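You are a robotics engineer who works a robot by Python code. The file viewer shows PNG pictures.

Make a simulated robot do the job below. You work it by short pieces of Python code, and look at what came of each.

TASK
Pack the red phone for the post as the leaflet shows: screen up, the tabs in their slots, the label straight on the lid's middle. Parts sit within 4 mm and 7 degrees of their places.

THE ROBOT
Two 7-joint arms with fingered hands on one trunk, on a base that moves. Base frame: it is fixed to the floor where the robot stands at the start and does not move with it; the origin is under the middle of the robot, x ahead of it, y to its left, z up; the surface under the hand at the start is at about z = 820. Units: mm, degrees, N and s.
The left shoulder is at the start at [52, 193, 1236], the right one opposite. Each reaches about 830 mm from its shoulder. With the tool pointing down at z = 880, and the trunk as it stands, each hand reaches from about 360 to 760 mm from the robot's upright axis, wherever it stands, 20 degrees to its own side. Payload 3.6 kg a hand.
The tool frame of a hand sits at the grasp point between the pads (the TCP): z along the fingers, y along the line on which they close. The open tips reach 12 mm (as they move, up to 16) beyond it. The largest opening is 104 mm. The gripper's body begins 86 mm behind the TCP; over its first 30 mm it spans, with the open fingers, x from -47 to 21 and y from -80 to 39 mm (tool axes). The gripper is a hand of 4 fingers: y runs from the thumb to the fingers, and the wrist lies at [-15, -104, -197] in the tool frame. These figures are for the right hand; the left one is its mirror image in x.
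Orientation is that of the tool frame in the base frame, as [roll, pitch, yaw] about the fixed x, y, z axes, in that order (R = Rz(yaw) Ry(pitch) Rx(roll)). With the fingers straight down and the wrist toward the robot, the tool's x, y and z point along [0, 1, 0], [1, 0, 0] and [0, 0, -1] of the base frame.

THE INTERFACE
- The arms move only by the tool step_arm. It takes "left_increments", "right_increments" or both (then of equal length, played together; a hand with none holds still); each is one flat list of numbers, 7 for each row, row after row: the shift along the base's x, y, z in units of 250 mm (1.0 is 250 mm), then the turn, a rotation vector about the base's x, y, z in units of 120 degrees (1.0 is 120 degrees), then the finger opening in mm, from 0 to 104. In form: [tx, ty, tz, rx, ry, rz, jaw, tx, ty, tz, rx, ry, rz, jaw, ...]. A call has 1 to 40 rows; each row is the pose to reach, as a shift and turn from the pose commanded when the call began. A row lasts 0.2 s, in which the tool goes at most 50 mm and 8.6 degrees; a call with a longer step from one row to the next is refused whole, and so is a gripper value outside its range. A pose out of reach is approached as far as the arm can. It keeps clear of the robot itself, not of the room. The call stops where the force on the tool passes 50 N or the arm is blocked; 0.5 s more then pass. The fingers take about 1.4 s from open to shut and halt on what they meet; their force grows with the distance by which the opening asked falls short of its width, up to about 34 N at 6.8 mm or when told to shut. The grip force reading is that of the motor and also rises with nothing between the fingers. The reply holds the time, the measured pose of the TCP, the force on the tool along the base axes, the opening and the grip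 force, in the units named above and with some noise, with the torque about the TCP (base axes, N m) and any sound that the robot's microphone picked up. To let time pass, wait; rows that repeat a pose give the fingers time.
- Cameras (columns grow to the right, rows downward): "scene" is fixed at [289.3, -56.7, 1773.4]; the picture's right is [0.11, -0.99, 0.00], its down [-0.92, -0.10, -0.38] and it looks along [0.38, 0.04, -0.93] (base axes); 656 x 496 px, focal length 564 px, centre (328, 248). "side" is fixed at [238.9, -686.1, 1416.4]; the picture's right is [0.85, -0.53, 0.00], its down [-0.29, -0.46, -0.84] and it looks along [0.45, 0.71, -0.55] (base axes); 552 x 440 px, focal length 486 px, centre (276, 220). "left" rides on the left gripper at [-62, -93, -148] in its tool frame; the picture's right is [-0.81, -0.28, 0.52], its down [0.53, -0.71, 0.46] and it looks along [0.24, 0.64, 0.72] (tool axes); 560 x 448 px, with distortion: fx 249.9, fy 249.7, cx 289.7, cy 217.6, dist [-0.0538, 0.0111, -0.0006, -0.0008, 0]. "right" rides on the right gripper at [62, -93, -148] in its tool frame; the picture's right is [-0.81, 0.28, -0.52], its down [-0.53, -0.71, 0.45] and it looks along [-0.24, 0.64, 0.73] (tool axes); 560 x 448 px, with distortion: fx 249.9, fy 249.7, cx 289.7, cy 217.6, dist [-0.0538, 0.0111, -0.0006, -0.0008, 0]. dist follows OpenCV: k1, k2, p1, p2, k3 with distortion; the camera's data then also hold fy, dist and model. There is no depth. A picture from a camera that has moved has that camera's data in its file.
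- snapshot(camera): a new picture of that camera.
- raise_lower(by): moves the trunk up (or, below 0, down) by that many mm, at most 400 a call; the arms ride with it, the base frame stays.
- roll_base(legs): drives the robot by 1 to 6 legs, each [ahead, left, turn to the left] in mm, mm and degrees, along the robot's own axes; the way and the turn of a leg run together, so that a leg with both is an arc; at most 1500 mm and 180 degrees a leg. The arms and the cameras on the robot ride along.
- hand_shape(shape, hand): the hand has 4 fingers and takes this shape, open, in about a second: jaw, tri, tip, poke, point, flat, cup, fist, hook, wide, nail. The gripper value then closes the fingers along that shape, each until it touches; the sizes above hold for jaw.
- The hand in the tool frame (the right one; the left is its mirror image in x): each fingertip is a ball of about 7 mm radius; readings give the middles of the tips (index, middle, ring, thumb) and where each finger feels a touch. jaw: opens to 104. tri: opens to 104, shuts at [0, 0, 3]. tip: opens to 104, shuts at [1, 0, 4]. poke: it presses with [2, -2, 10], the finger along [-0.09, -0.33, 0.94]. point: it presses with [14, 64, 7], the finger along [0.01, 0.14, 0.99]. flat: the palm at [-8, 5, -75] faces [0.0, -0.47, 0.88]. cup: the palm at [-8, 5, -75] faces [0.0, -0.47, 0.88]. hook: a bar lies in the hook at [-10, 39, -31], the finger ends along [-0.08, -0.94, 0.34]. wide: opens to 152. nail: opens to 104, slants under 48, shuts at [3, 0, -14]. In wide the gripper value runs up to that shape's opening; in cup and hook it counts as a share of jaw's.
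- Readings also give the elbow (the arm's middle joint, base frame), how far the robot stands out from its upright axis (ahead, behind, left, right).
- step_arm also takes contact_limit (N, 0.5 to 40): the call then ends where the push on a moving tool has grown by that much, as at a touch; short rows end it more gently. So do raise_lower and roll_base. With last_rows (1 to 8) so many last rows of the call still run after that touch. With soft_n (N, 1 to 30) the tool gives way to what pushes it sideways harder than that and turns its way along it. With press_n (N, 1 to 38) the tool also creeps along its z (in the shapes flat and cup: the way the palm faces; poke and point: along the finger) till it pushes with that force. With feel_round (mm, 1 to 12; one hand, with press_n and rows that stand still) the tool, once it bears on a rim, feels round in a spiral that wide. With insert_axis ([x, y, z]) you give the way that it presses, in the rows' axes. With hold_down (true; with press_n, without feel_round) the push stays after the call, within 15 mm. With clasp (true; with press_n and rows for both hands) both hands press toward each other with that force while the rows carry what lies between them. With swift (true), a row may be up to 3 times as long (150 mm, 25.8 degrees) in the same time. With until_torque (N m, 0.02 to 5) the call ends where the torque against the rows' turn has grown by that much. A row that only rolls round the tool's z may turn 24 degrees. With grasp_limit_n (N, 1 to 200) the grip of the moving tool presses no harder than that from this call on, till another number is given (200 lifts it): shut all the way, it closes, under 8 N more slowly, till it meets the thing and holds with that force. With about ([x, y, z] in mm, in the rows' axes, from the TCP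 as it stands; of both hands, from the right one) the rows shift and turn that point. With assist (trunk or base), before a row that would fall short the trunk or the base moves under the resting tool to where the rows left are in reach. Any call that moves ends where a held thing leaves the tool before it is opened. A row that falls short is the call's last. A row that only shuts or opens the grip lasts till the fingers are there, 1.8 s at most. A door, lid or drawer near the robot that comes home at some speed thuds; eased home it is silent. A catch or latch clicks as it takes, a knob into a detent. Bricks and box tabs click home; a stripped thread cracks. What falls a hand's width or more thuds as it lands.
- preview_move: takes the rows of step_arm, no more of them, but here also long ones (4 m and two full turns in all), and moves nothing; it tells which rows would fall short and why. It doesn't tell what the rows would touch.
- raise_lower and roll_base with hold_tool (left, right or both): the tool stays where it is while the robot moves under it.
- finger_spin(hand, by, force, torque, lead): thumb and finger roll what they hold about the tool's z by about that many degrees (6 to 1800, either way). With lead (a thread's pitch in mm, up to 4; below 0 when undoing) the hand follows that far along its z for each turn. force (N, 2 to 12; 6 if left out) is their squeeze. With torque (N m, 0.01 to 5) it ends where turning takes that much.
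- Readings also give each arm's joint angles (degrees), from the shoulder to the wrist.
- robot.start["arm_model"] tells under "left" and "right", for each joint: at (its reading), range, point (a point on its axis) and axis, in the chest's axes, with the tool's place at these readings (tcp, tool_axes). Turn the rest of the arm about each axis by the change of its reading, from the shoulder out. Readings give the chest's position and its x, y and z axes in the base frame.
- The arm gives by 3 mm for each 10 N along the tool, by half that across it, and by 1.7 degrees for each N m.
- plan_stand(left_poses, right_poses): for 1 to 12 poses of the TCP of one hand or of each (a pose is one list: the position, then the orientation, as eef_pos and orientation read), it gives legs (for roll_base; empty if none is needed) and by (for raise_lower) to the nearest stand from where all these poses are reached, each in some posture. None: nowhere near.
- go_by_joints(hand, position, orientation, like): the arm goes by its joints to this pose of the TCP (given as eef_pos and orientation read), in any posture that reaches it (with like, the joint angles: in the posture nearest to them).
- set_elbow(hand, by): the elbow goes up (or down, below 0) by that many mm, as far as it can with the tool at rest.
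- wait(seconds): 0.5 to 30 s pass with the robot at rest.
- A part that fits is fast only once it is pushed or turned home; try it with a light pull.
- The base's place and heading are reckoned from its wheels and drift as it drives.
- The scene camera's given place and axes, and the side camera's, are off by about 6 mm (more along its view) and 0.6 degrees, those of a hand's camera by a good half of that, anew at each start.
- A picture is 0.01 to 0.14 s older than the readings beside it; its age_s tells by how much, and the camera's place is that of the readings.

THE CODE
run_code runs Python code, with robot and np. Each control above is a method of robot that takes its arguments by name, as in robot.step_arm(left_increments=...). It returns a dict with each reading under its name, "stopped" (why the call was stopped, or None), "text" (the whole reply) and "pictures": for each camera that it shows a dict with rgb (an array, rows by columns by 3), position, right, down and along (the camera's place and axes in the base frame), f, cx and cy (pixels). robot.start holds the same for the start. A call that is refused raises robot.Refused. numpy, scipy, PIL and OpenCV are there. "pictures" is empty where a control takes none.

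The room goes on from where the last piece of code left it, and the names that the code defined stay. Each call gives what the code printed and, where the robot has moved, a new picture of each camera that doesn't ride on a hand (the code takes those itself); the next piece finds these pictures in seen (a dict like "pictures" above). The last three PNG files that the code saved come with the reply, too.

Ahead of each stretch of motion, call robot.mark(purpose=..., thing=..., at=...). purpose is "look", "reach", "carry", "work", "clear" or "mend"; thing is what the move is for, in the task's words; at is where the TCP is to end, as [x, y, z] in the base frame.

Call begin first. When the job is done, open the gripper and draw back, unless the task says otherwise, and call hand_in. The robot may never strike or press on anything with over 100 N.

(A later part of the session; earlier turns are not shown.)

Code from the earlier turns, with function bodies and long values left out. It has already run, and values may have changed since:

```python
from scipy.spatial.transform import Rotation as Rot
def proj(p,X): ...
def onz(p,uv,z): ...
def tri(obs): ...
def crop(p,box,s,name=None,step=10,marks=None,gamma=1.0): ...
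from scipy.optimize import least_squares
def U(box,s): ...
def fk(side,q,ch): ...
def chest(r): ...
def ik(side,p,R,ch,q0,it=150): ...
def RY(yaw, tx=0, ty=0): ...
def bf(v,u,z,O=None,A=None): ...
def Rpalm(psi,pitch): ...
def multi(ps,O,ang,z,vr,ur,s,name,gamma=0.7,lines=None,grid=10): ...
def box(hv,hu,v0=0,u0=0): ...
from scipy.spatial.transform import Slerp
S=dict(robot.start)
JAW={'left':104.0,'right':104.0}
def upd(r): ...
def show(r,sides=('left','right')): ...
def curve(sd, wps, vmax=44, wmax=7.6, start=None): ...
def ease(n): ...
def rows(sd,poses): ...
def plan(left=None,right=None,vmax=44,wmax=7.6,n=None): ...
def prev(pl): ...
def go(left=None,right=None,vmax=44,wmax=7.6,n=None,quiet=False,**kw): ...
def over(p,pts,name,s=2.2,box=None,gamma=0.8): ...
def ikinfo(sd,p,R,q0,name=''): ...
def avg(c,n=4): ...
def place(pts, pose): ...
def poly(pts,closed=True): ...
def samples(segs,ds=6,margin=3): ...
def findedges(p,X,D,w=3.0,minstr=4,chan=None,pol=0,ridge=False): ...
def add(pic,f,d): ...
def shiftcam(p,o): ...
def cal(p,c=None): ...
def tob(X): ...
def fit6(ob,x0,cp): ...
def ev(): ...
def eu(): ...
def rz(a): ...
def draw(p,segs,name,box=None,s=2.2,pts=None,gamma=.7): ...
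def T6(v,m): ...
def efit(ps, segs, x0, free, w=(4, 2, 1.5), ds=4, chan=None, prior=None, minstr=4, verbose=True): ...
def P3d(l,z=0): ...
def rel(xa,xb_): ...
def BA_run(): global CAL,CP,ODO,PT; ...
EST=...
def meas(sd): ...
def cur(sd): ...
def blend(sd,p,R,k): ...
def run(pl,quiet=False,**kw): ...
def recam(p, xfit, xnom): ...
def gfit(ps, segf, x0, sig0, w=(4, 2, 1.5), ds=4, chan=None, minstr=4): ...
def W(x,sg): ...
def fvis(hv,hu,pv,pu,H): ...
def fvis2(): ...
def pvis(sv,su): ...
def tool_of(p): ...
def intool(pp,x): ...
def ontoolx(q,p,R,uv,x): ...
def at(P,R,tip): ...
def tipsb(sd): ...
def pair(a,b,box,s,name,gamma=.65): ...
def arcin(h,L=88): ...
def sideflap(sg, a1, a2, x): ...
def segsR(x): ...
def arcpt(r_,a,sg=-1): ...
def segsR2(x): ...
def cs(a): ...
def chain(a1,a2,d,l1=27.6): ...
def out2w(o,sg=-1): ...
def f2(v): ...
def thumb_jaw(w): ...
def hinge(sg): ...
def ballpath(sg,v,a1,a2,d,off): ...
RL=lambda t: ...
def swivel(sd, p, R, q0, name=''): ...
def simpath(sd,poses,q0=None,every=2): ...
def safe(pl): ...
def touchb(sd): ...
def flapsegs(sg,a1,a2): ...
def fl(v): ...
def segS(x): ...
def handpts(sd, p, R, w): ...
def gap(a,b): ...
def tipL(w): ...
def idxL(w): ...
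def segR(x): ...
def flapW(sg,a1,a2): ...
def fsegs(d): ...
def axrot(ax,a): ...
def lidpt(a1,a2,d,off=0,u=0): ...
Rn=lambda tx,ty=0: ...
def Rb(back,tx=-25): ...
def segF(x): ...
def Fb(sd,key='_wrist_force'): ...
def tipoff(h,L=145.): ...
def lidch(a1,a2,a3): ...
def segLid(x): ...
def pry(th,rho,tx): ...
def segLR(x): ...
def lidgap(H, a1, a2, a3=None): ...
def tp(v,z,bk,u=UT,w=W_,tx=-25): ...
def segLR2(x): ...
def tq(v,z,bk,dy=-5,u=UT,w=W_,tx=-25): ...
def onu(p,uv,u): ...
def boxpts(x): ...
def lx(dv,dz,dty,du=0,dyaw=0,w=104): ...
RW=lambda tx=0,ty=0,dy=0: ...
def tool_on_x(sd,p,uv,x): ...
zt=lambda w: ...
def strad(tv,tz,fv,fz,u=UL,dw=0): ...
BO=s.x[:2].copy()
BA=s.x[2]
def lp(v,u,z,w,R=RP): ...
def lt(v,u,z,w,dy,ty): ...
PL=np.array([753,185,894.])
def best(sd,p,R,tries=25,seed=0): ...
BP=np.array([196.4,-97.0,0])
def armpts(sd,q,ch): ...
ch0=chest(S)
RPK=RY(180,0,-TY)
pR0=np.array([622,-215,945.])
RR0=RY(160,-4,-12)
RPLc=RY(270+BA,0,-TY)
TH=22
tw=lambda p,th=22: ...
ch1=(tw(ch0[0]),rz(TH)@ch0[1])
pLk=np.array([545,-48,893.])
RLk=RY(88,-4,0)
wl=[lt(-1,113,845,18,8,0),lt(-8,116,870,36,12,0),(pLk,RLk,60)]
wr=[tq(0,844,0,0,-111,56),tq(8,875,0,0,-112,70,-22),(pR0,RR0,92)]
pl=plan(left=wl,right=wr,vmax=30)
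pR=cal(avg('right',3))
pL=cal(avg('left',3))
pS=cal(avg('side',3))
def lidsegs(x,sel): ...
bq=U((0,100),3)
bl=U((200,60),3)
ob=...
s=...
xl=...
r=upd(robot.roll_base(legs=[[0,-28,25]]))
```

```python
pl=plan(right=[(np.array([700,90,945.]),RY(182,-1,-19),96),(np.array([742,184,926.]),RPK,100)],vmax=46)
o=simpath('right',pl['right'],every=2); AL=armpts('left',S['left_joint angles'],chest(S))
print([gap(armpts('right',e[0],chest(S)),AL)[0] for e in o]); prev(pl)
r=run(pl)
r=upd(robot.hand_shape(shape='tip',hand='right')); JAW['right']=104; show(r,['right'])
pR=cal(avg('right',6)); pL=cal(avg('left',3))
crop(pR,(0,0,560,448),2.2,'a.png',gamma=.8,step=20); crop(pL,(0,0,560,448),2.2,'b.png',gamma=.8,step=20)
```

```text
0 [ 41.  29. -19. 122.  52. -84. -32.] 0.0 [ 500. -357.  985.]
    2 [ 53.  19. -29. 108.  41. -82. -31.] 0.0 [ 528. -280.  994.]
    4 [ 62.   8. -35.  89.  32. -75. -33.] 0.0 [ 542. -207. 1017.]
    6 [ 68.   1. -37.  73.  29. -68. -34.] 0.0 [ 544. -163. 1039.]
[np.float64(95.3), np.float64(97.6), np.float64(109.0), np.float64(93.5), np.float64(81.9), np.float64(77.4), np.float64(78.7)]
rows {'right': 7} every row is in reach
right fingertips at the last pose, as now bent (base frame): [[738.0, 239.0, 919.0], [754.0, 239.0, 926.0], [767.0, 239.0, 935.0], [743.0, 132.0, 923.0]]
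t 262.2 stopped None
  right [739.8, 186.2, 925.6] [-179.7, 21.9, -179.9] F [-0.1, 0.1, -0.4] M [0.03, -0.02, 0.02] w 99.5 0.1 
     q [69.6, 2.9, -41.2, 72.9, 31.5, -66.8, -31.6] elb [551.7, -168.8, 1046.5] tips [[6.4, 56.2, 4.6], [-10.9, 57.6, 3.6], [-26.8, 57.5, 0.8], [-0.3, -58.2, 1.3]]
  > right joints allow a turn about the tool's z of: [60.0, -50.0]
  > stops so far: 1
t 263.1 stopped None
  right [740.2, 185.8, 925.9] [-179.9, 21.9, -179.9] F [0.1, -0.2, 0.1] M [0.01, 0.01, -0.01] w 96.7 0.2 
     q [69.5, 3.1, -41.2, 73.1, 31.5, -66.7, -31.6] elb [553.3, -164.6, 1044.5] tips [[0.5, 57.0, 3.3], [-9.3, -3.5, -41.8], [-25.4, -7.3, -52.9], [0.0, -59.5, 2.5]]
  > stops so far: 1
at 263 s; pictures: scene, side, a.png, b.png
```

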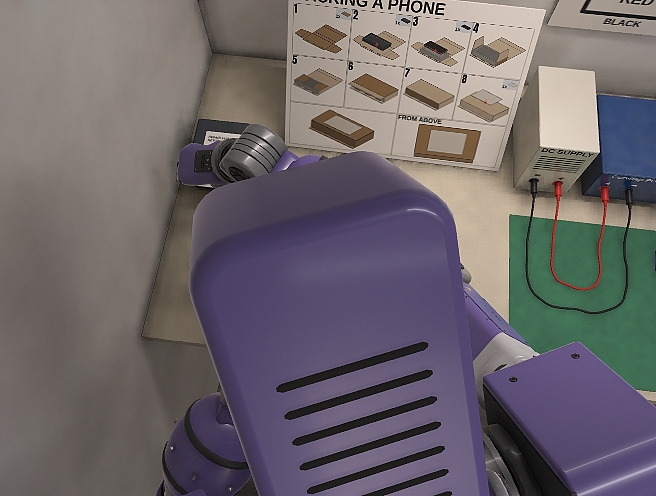

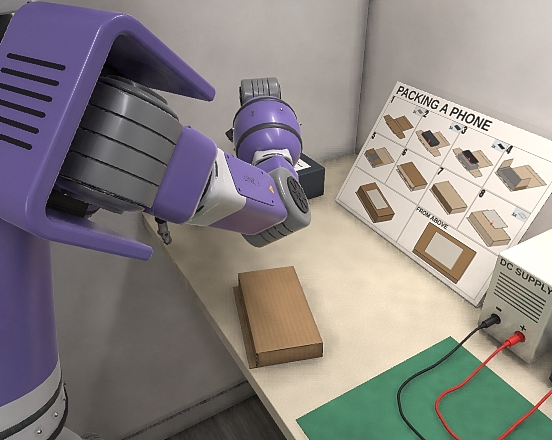

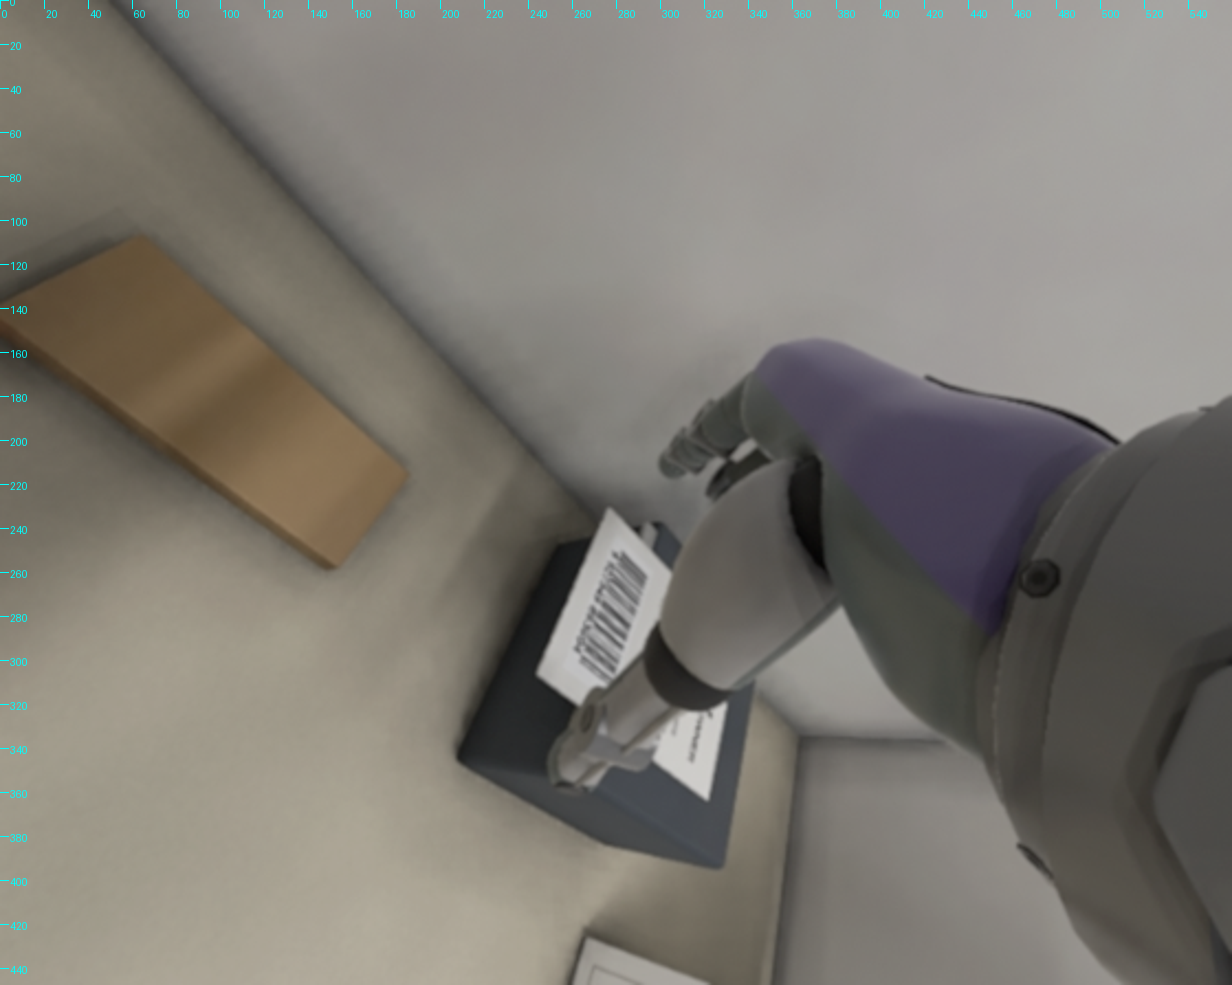

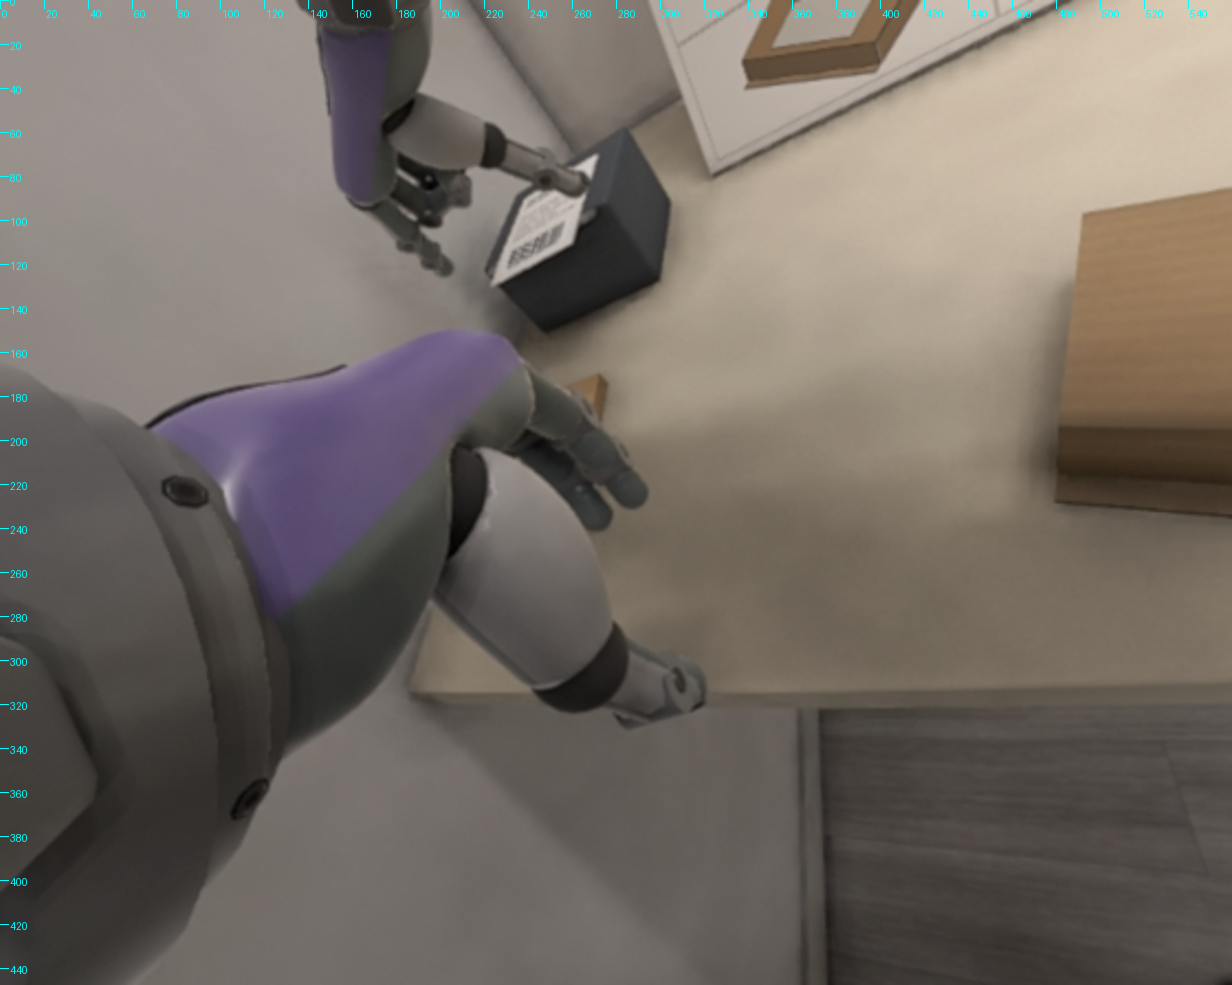

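```python
pSbox=cal(avg('side',10)); pRa=pR
crop(pR,(230,220,340,375),7.5,'a.png',gamma=.8); crop(pL,(190,55,310,160),9,'b.png',gamma=.8); crop(pSbox,(225,255,335,375),9,'c.png',gamma=.8)
```

```text
at 263 s; pictures: a.png, b.png, c.png
```

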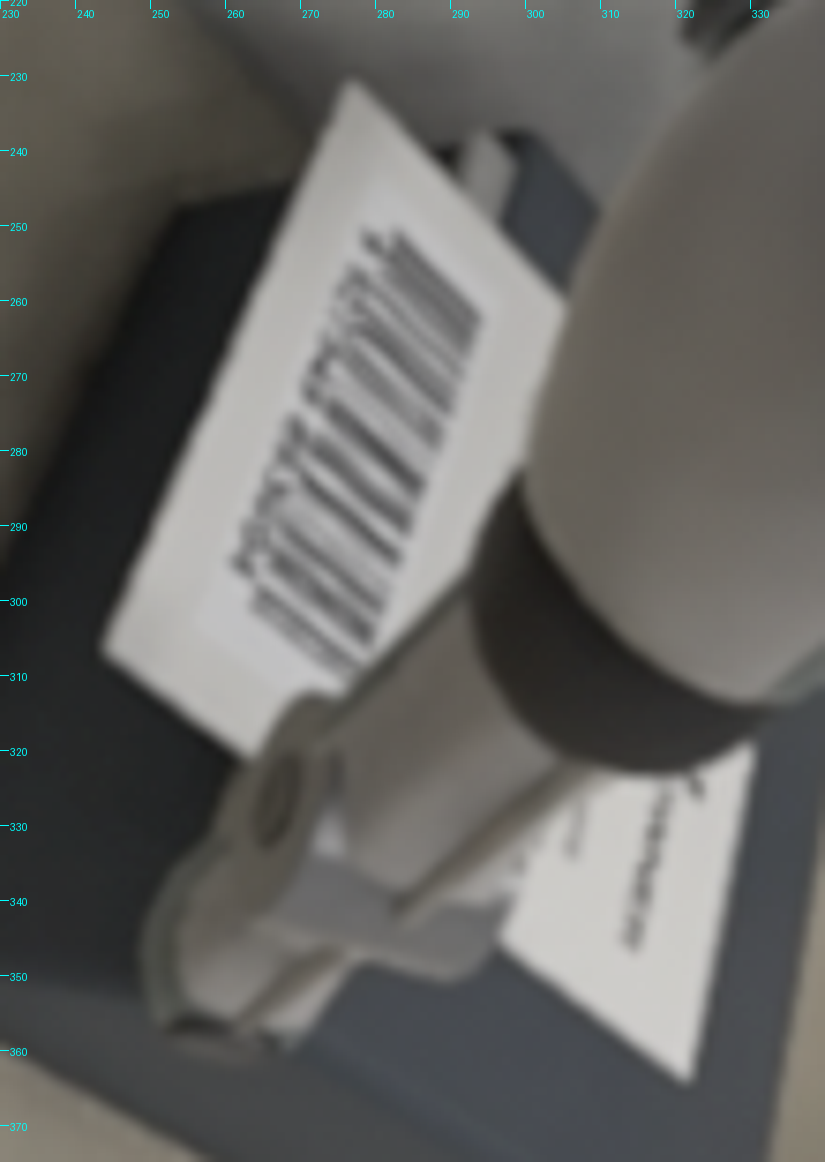

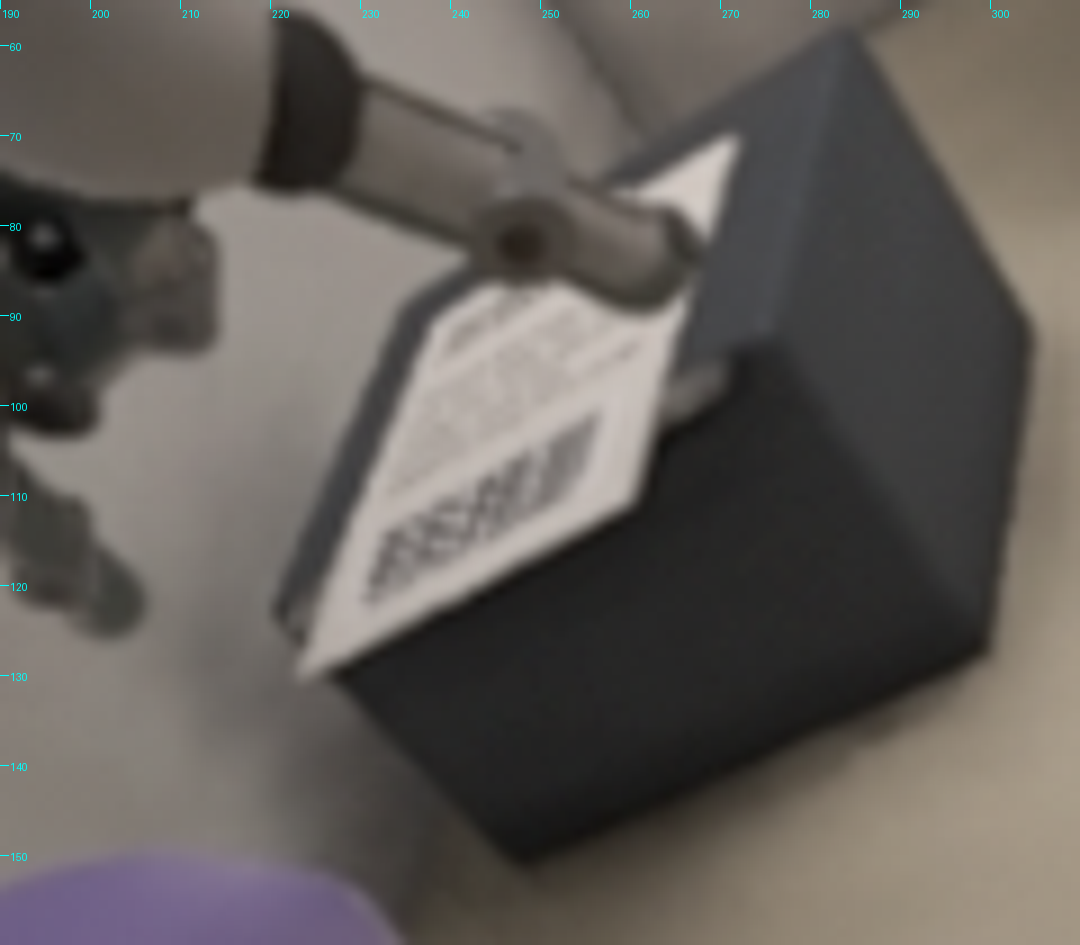

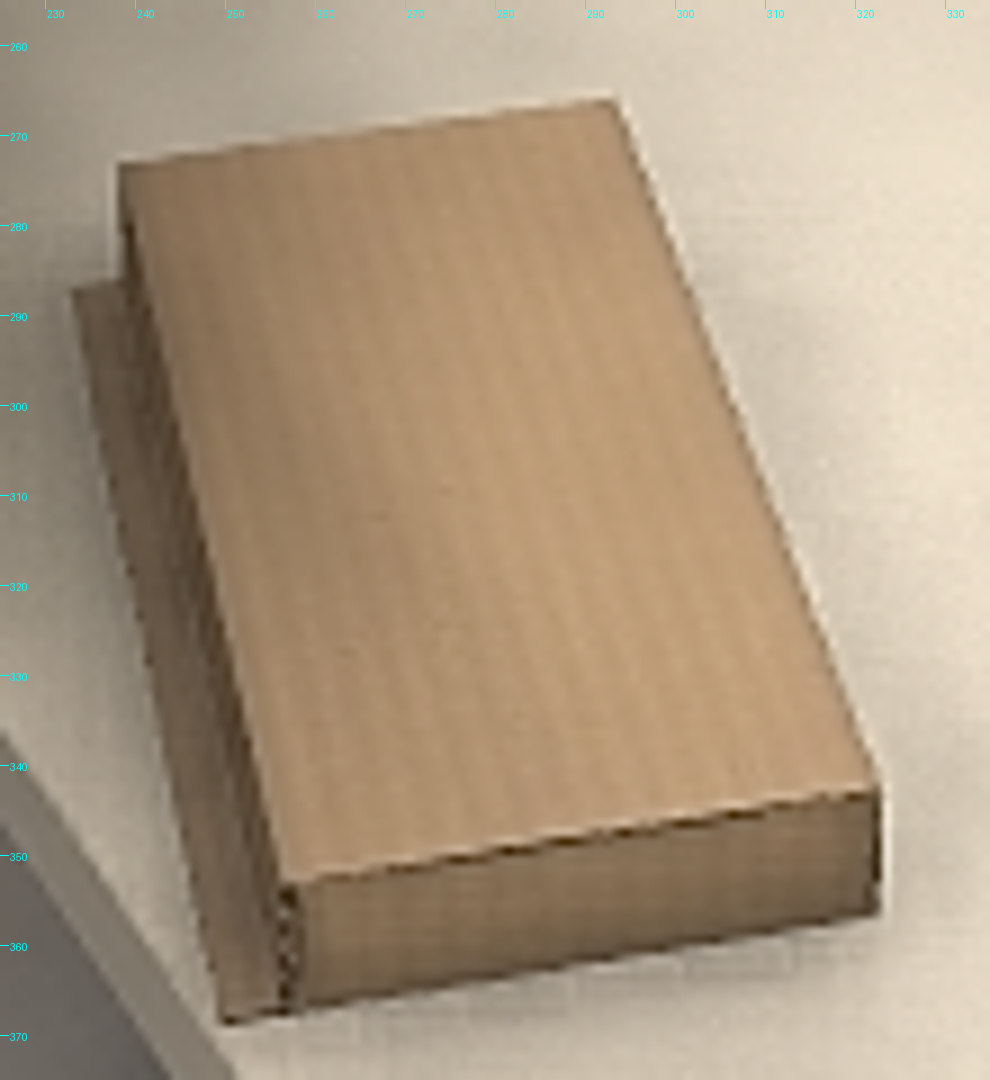

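```python
a_=U((230,220),7.5); b_=U((190,55),9)
oR=dict(nl=a_(350,74),nr=a_(98,651),fr=a_(692,1087)); oL=dict(nl=b_(296,684),nr=b_(636,502),fr=b_(741,132),fl=b_(434,322))
for k in oR: print(k,tri([(pR,oR[k]),(pL,oL[k])]))
P_,R_=meas('right'); T_=np.array(S['right_fingertips'])
print('left cam: index',proj(pL,P_+R_@T_[0]),b_(106,600),' thumb',proj(pL,P_+R_@T_[3]),b_(642,266))
print('right cam: index',proj(pR,P_+R_@T_[0]),(673/2.2,462/2.2),' thumb',proj(pR,P_+R_@T_[3]))
def labc(x):
    R=Rot.from_euler('xyz',x[3:6],degrees=True); L,Wd=x[6]/2,x[7]/2
    return {k:R.apply([a*L,b*Wd,0])+x[:3] for k,(a,b) in dict(nl=(-1,1),nr=(-1,-1),fr=(1,-1),fl=(1,1)).items()}
def segLab(x):
    c=labc(x); m=lambda a,b,t:c[a]+t*(c[b]-c[a])
    return [[(c['nl'],c['nr']),(c['nl'],m('nl','fl',.3)),(c['nr'],m('nr','fr',.2)),(m('nr','fr',.7),c['fr']),(c['fr'],m('fr','fl',.5))],[(c['nl'],c['nr']),(c['nl'],c['fl']),(c['nr'],m('nr','fr',.45)),(m('nr','fr',.7),c['fr'])]]
s=least_squares(lambda y:np.concatenate([proj(p,labc([*y[:3],0,0,*y[3:]])[k])-np.array(o[k]) for p,o in((pR,oR),(pL,oL)) for k in o]),[798,185,894,0,115,78]); print(s.x.round(1),s.fun.round(1))
xl=gfit([pR,pL],segLab,[*s.x[:3],0,0,*s.x[3:]],[3,3,3,.01,.01,2,3,3],w=(2,1.5),ds=3); print(xl.round(2),{k:v.round(1) for k,v in labc(xl).items()})
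for nm,uv in(('bar l front',a_(470,135)),('bar l back',a_(515,160)),('printer corner',a_(530,130))): print(nm,onz(pR,uv,xl[2]-1).round(1))
```

```text
nl (array([745.15038707, 231.88100787, 891.3235974 ]), [array([-0.1,  0.5]), array([-0.3,  0.1])])
nr (array([743.80572294, 153.082411  , 890.87873699]), [array([ 0. , -0.1]), array([ 0., -0.])])
fr (array([864.01527668, 152.0492062 , 891.76039559]), [array([-0.3, -0.8]), array([ 0.2, -0.4])])
left cam: index [202.75253913 121.03738117] (201.77777777777777, 121.66666666666667)  thumb [261.12961619  83.76948688] (261.3333333333333, 84.55555555555556)
right cam: index [303.35296426 211.66099353] (305.9090909090909, 209.99999999999997)  thumb [258.98788032 344.73013013]
[ 8.045e+02  1.920e+02  8.914e+02 -5.000e-01  1.207e+02  7.930e+01] [-0.4 -0.2  0.4  0.2 -0.4 -0.5 -0.6  0.4 -0.1 -0.4  0.5 -0.5  0.7 -0.4]
   seg res [(0, 26, 0.1), (1, 12, -0.3), (2, 8, -0.0), (3, 12, -0.2), (4, 13, 0.0)]
   seg res [(0, 26, -0.4), (1, 39, 0.3), (2, 18, 0.4), (3, 12, 0.2)]
[ 8.0393e+02  1.9201e+02  8.9207e+02  0.0000e+00 -0.0000e+00 -5.3000e-01
  1.2028e+02  7.9480e+01] {'nl': array([744.2, 232.3, 892.1]), 'nr': array([743.4, 152.8, 892.1]), 'fr': array([863.7, 151.7, 892.1]), 'fl': array([864.4, 231.2, 892.1])}
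bar l front [768.7 241.4 891.1]
bar l back [778.5 244.7 891.1]
printer corner [779.5 251.  891.1]
at 263 s; pictures: none, as the robot has not moved
```

```python
RPK=RY(179.5,0,-22); MID=np.array([0.3,-0.7,3.4]); G=np.array([755.0,192.4,892.6])
robot.mark(purpose='reach',thing='label',at=[float(v) for v in at(G,RPK,MID)])
r=run(plan(right=[(at(G+[-4,0,13],RPK,MID),RPK,96),(at(G,RPK,MID),RPK,92)],vmax=14),grasp_limit_n=5)
pR=cal(avg('right',4)); pL=cal(avg('left',4))
P_,R_=meas('right'); T_=np.array(S['right_fingertips']); tipsW=[P_+R_@T_[i] for i in(0,3)]; print(np.round(tipsW,1))
c=labc(xl); mk=[c['nl']+[11,0,0],c['nr']+[11,0,0]]
crop(pR,(230,180,360,380),5.5,'a.png',gamma=.8,marks=[proj(pR,t) for t in tipsW+mk]); crop(pL,(190,55,310,160),9,'b.png',gamma=.7,marks=[proj(pL,t) for t in tipsW+mk])
```

```text
t 264.6 stopped None
  right [755.2, 194.5, 895.0] [-179.7, 21.9, 179.7] F [-0.2, -0.3, 0.3] M [0.02, -0.01, 0.0] w 90.9 0.0 
     q [70.2, 0.8, -41.4, 63.7, 31.7, -60.1, -34.7] elb [545.7, -154.5, 1044.9] tips [[0.5, 52.4, 4.5], [-8.9, -3.9, -47.2], [-24.6, -8.4, -55.1], [0.0, -53.8, 2.4]]
  > right joints allow a turn about the tool's z of: [50.0, -40.0]
  > stops so far: 1
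[[756.8 246.9 890.4]
 [755.7 140.7 893. ]]
at 265 s; pictures: scene, side, a.png, b.png
```

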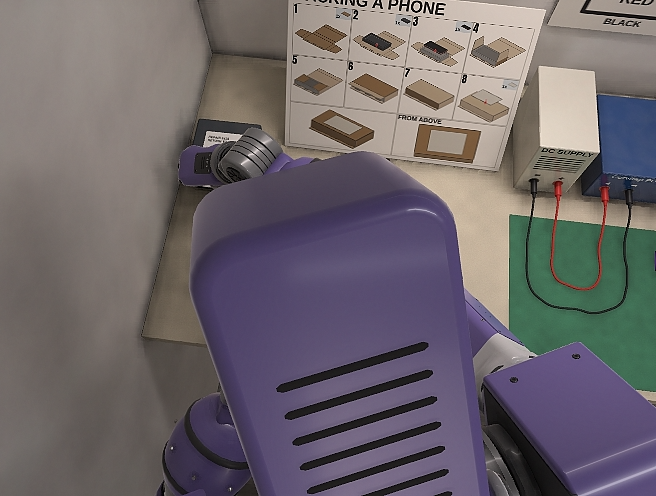

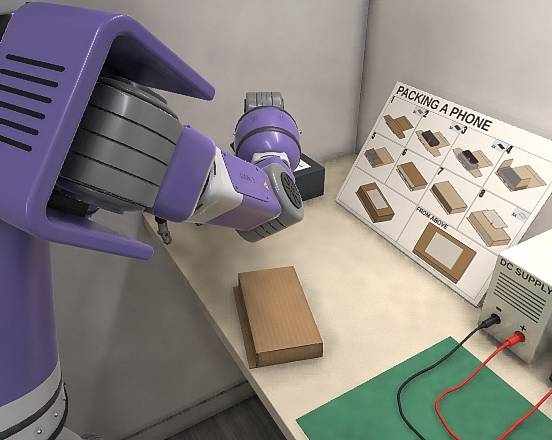

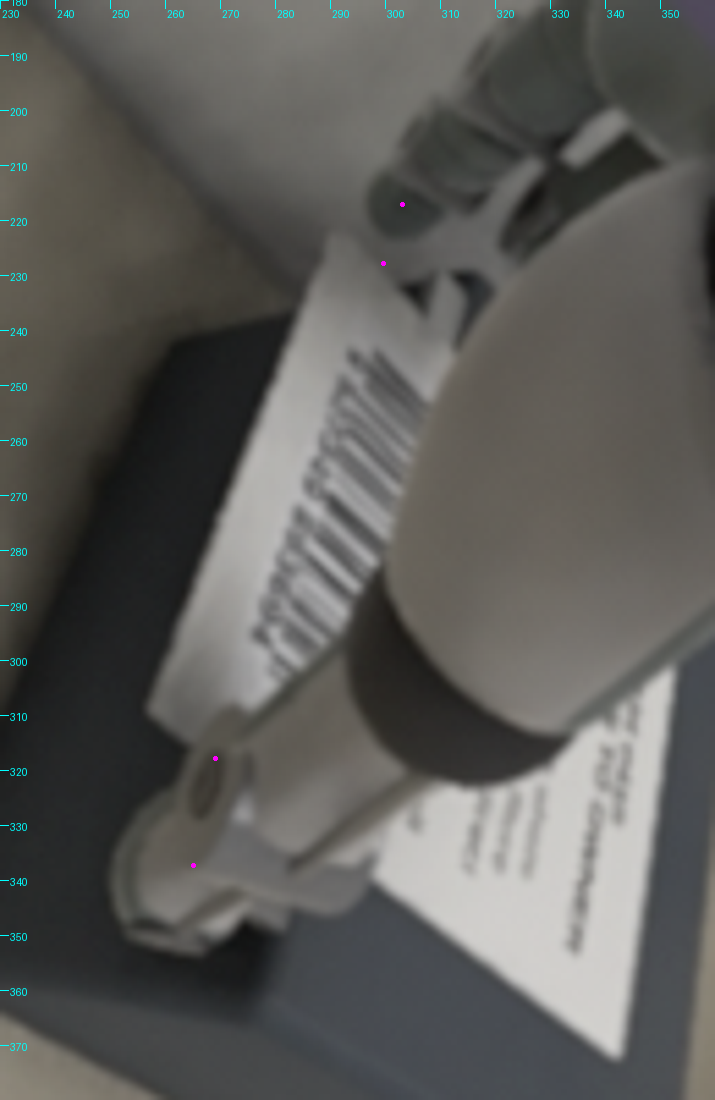

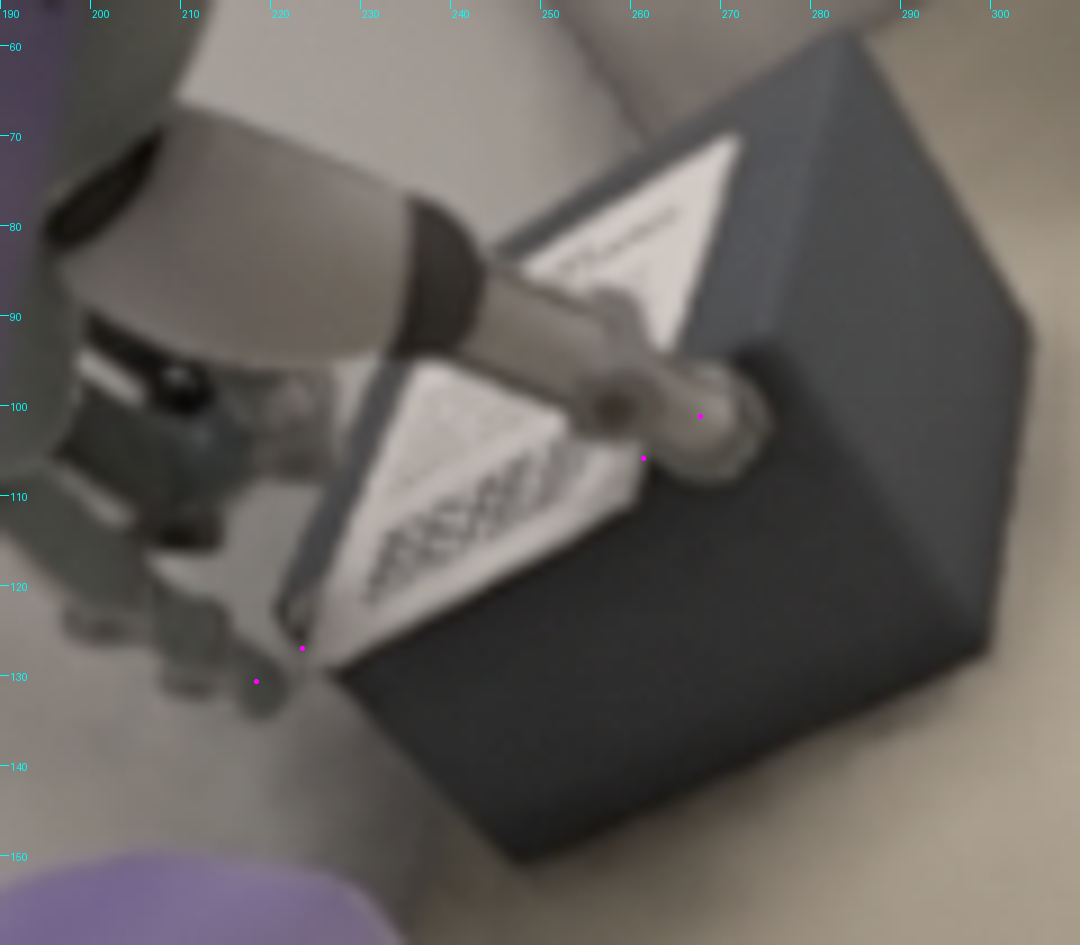

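```python
p,R=cur('right'); R2=axrot([1,0,0],0.9)@R; p2=p+[-0.5,-1.2,0.9]
r=run({'right':[(p2,R2,87),(p2,R2,70),(p2,R2,70)]},grasp_limit_n=5)
P_,R_=meas('right'); T_=np.array(S['right_fingertips']); tipsW=[P_+R_@T_[i] for i in(0,3)]; print(np.round(tipsW,1),[ (P_+R_@np.array(t)).round(1) for t in S['right_touch'] if t is not None])
pR=cal(avg('right',2)); pL=cal(avg('left',2))
crop(pR,(230,180,360,380),5.5,'a.png',gamma=.8); crop(pL,(190,55,310,160),9,'b.png',gamma=.7)
```

```text
t 266.6 stopped None
  right [754.0, 192.8, 896.1] [179.1, 21.8, 179.3] F [-0.9, -0.4, -0.5] M [0.01, 0.0, -0.01] w 65.8 1.3 
     q [69.4, 1.5, -41.1, 65.2, 32.1, -59.8, -34.6] elb [547.6, -160.4, 1042.5] tips [[0.2, 38.0, 4.0], [-8.8, -4.0, -54.0], [-25.1, -6.3, -61.9], [0.5, -38.9, 3.5]]
  > left_mean force: [-0.15, -0.22, 0.21]
  > right_mean force: [-0.01, -0.96, 0.08]
  > right joints allow a turn about the tool's z of: [50.0, -40.0]
  > stops so far: 1
[[755.5 230.8 892.9]
 [754.6 153.9 892.1]] [array([756.2, 160.9, 889.8])]
at 267 s; pictures: scene, side, a.png, b.png
```

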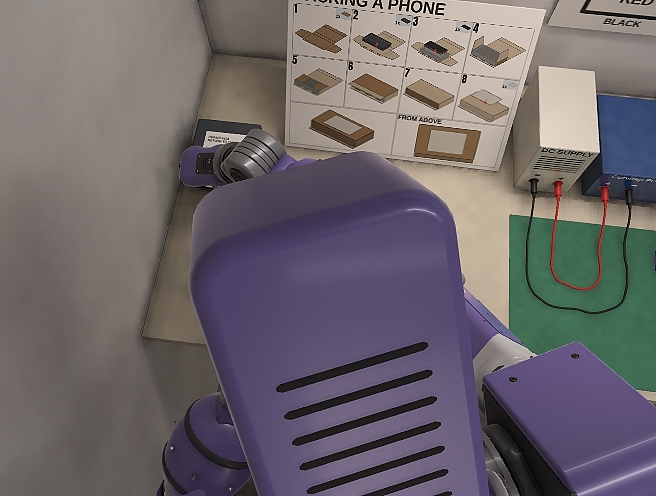

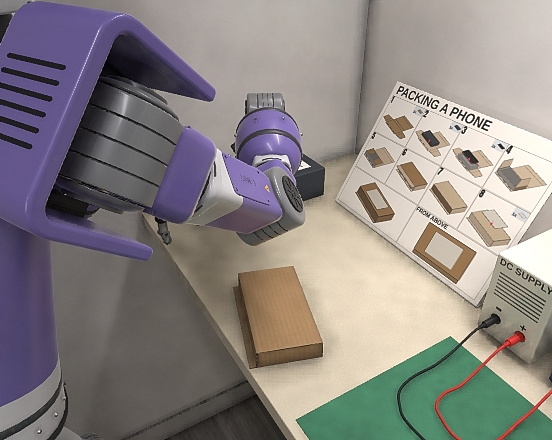

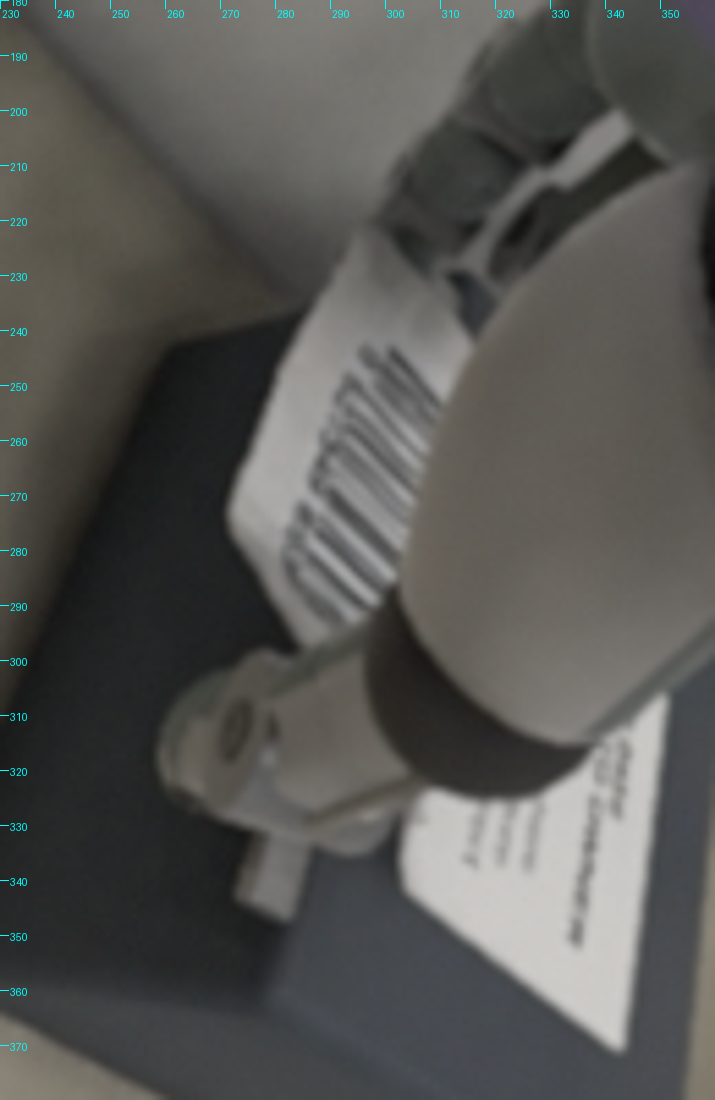

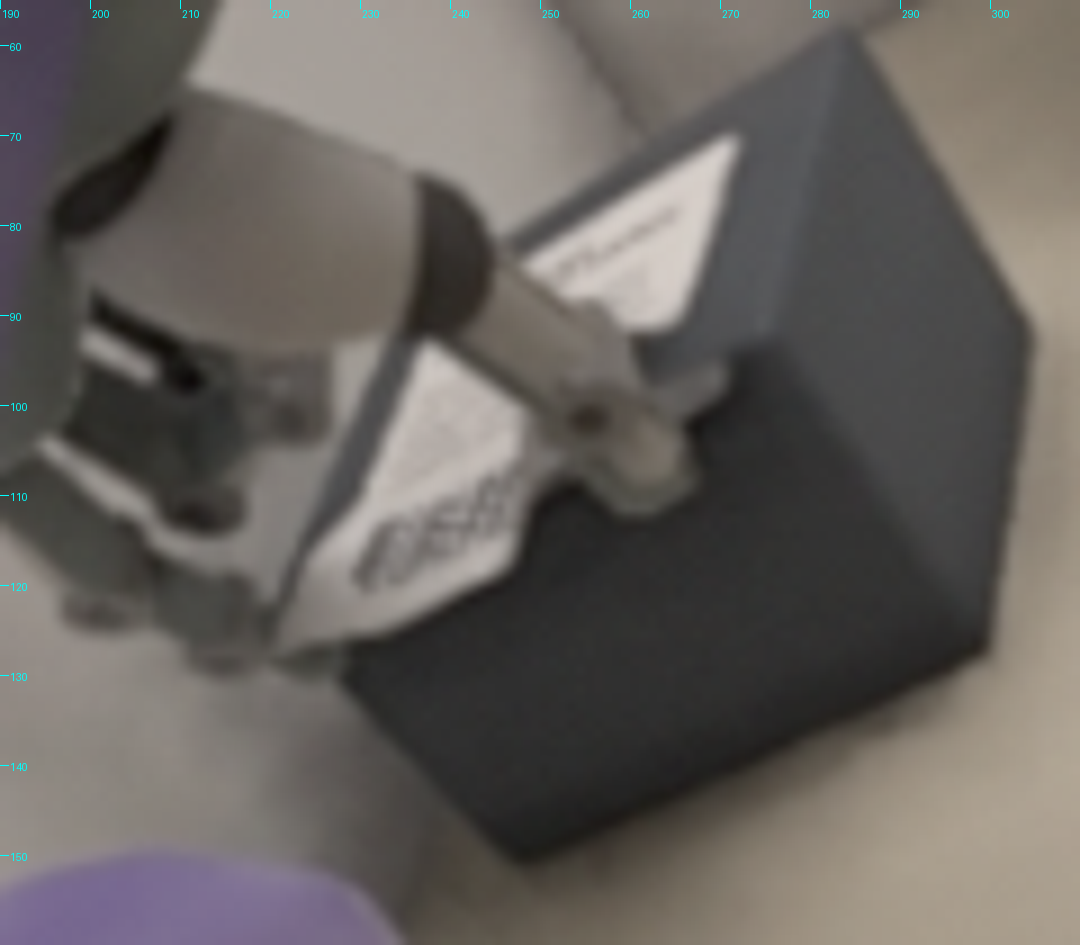

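```python
robot.mark(purpose='mend',thing='label',at=[float(v) for v in p2])
p,R=cur('right')
r=run({'right':[(p,R,80),(p,R,96),(p,R,96)]})
pR=cal(avg('right',3)); pL=cal(avg('left',3))
c=labc(xl)
crop(pR,(230,180,360,380),5.5,'a.png',gamma=.8,marks=[proj(pR,t) for t in c.values()]); crop(pL,(190,55,310,160),9,'b.png',gamma=.7,marks=[proj(pL,t) for t in c.values()])
```

```text
t 268.3 stopped None
  right [754.1, 192.6, 896.0] [179.1, 21.8, 179.3] F [-0.2, -0.6, -0.1] M [0.01, 0.0, -0.03] w 93.2 0.1 
     q [69.4, 1.5, -41.0, 65.2, 32.1, -59.8, -34.6] elb [547.6, -160.4, 1042.5] tips [[0.3, 54.4, 4.0], [-8.8, -4.0, -46.4], [-25.2, -7.6, -55.1], [0.2, -56.5, 2.8]]
  > left_mean force: [0.02, 0.09, 0.15]
  > right_mean force: [-0.24, 0.17, 0.16]
  > right joints allow a turn about the tool's z of: [50.0, -40.0]
  > stops so far: 1
at 268 s; pictures: scene, side, a.png, b.png
```

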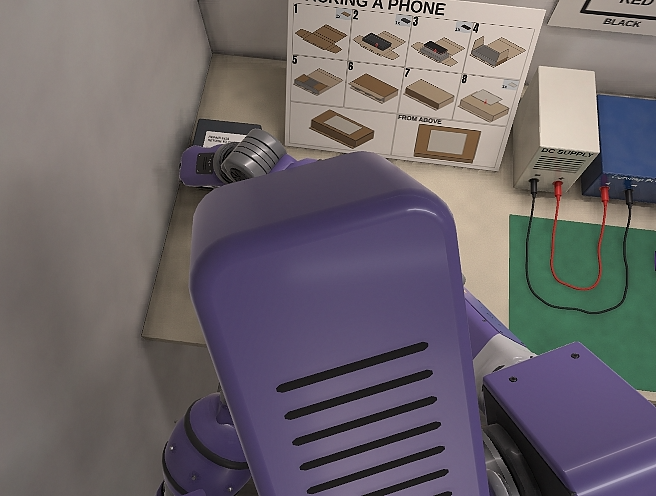

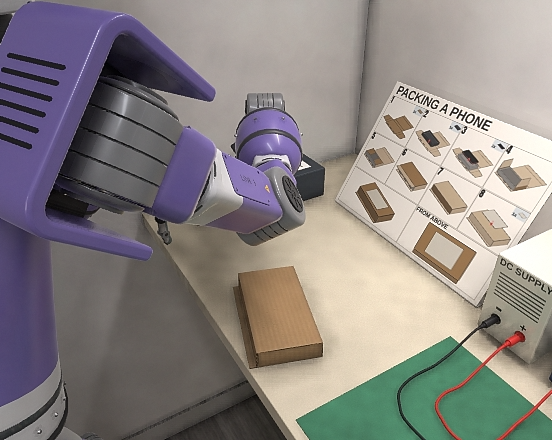

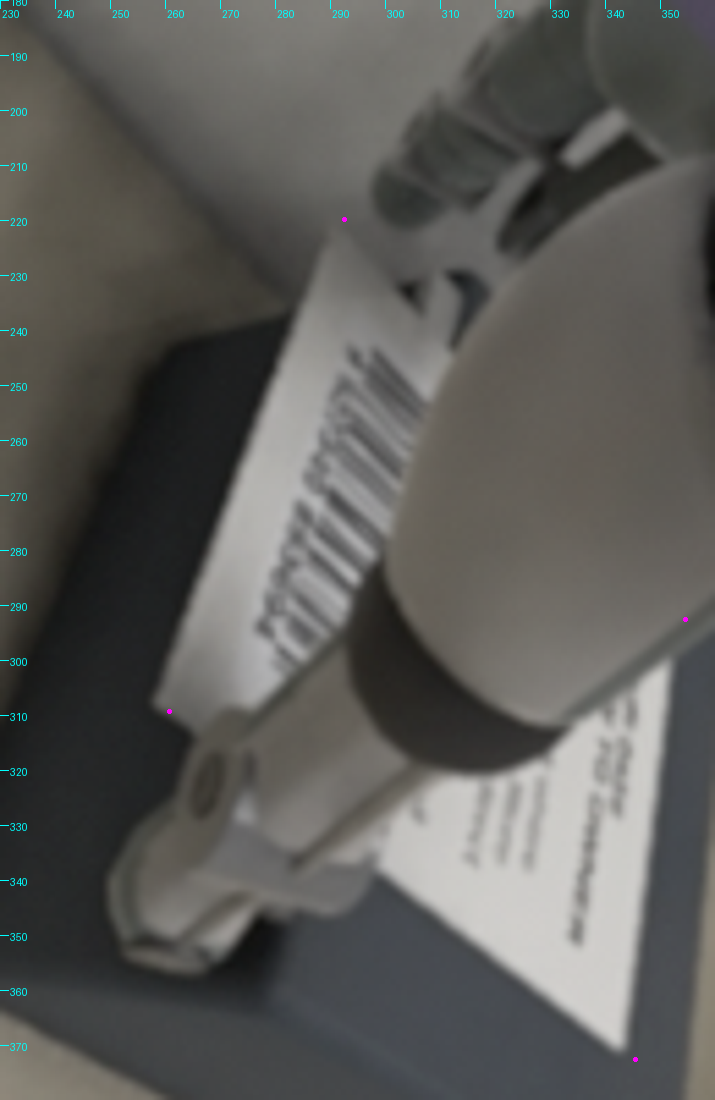

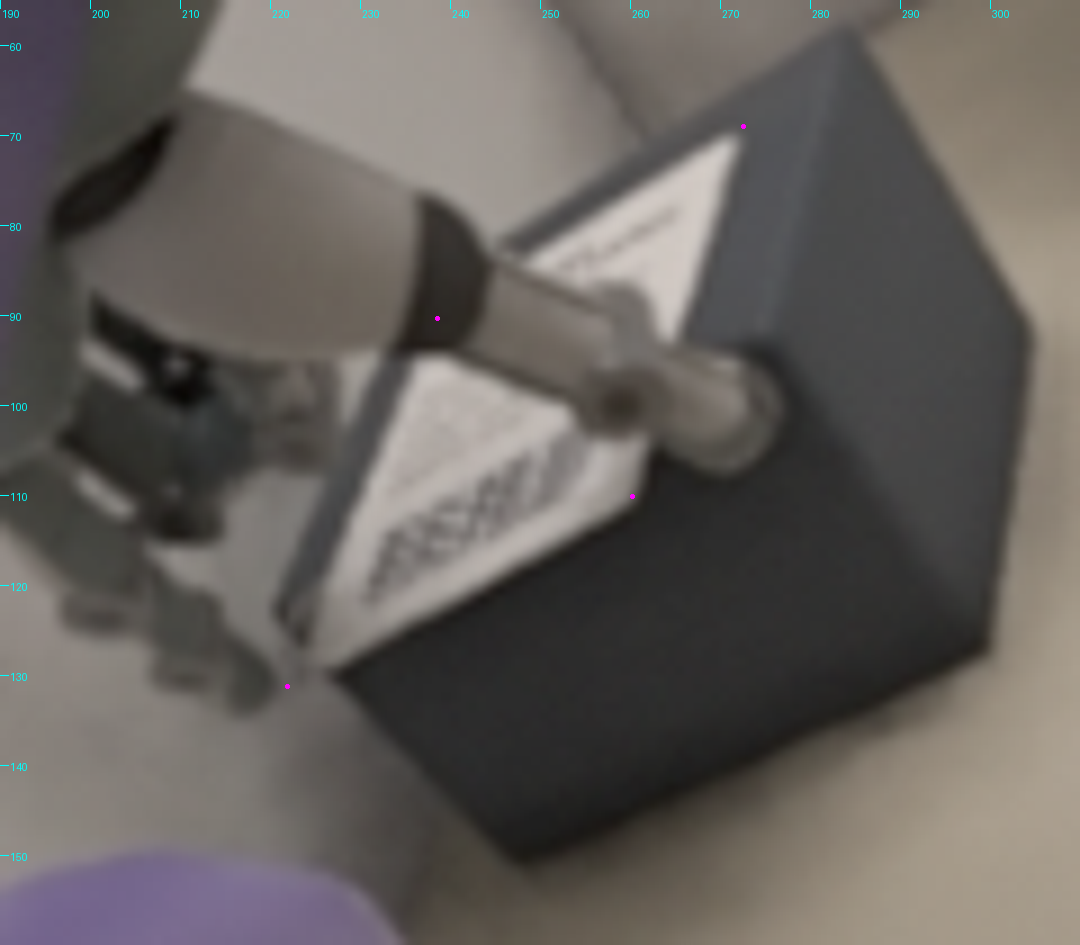

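```python
def ikc(sd,p,R,ch,q0,name):
    q,e,pts=ik(sd,np.array(p,float),R,ch,q0); print(name,round(e,3),q.round(),'elbow',pts[3].round(),'wrist',pts[5].round()); return q
qL=S['left_joint angles']; chN=chest(S)
for psi,pt in((0,38),(8,38),(20,38),(8,50)):
    ikc('left',[756,192,896],RY(90+psi,-(90-pt)),chN,qL,f'pick {psi} {pt}')
BPn=np.array([*S['robot x, y, heading'][:2],0])
for th in (0,-12,-25):
    ch=(rz(th)@(chN[0]-BPn)+BPn,rz(th)@chN[1]); print('turn',th)
    for psi in (8,):
        for u_,z_,tx in((-45,965,-10),(-20,955,-35),(20,915,-35),(55,872,-35),(55,872,-20),(55,872,-50)):
            R=RY(BA+psi,tx); bestq=None
            ikc('left',bf(0,u_,z_)+[2,4,0],R,ch,[52,12,-27,73,87,-95,-84],f'   place {u_} {z_} {tx}')
```

```text
pick 0 38 0.0 [ 42.  17. -32.  79. -21.  -1.  46.] elbow [248. 198. 963.] wrist [536. 207. 935.]
pick 8 38 0.0 [ 38.  10. -26.  82. -42.  -7.  58.] elbow [248. 159. 948.] wrist [536. 176. 935.]
pick 20 38 0.0 [ 39.   8. -33.  82. -65. -25.  81.] elbow [256. 149. 948.] wrist [544. 131. 935.]
pick 8 50 0.0 [ 47.  19. -38.  87. -12. -26.  43.] elbow [262. 212. 974.] wrist [549. 178. 980.]
turn 0
   place -45 965 -10 0.0 [ 60. -13. -52.  90.  68. -95. -51.] elbow [ 383.   74. 1014.] wrist [ 595.  -76. 1141.]
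   place -20 955 -35 0.0 [ 52.  -9. -39.  82.  85. -91. -69.] elbow [348.  86. 984.] wrist [ 617.    7. 1057.]
   place 20 915 -35 0.001 [ 53.  -7. -37.  73.  86. -93. -79.] elbow [348. 101. 986.] wrist [ 631.   45. 1017.]
   place 55 872 -35 0.001 [ 55.  -6. -36.  61.  87. -95. -90.] elbow [356. 111. 993.] wrist [643.  78. 974.]
   place 55 872 -20 0.0 [ 56.  -4. -42.  72.  77. -92. -79.] elbow [357. 117. 995.] wrist [ 636.   45. 1022.]
   place 55 872 -50 0.001 [  57.   -9.  -31.   43.   96.  -99. -102.] elbow [ 370.  101. 1004.] wrist [647.  97. 919.]
turn -12
   place -45 965 -10 0.0 [ 57.  -2. -45. 100.  67. -95. -44.] elbow [405.  88. 997.] wrist [ 595.  -76. 1141.]
   place -20 955 -35 0.0 [ 47.   1. -32.  93.  85. -89. -64.] elbow [359. 103. 966.] wrist [ 617.    7. 1057.]
   place 20 915 -35 0.0 [ 47.   4. -30.  85.  88. -91. -74.] elbow [356. 119. 966.] wrist [ 631.   45. 1017.]
   place 55 872 -35 0.001 [ 48.   6. -28.  75.  89. -92. -84.] elbow [358. 130. 969.] wrist [643.  78. 974.]
   place 55 872 -20 0.0 [ 50.   7. -35.  85.  78. -91. -73.] elbow [365. 138. 975.] wrist [ 636.   45. 1022.]
   place 55 872 -50 0.0 [ 48.   3. -23.  61.  99. -97. -95.] elbow [363. 118. 970.] wrist [647.  97. 919.]
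turn -25
   place -45 965 -10 0.0 [ 52.   9. -37. 111.  67. -94. -38.] elbow [429. 101. 983.] wrist [ 595.  -76. 1141.]
   place -20 955 -35 0.0 [ 40.  12. -23. 104.  87. -86. -60.] elbow [372. 122. 953.] wrist [ 617.    7. 1057.]
   place 20 915 -35 0.0 [ 38.  15. -20.  97.  90. -87. -70.] elbow [364. 140. 954.] wrist [ 631.   45. 1017.]
   place 55 872 -35 0.0 [ 38.  17. -18.  88.  93. -89. -80.] elbow [363. 150. 957.] wrist [643.  78. 974.]
   place 55 872 -20 0.0 [ 41.  19. -25.  97.  81. -88. -69.] elbow [376. 159. 965.] wrist [ 636.   45. 1022.]
   place 55 872 -50 0.0 [ 38.  13. -14.  75. 103. -93. -91.] elbow [362. 135. 952.] wrist [647.  97. 919.]
at 268 s; pictures: none, as the robot has not moved
```

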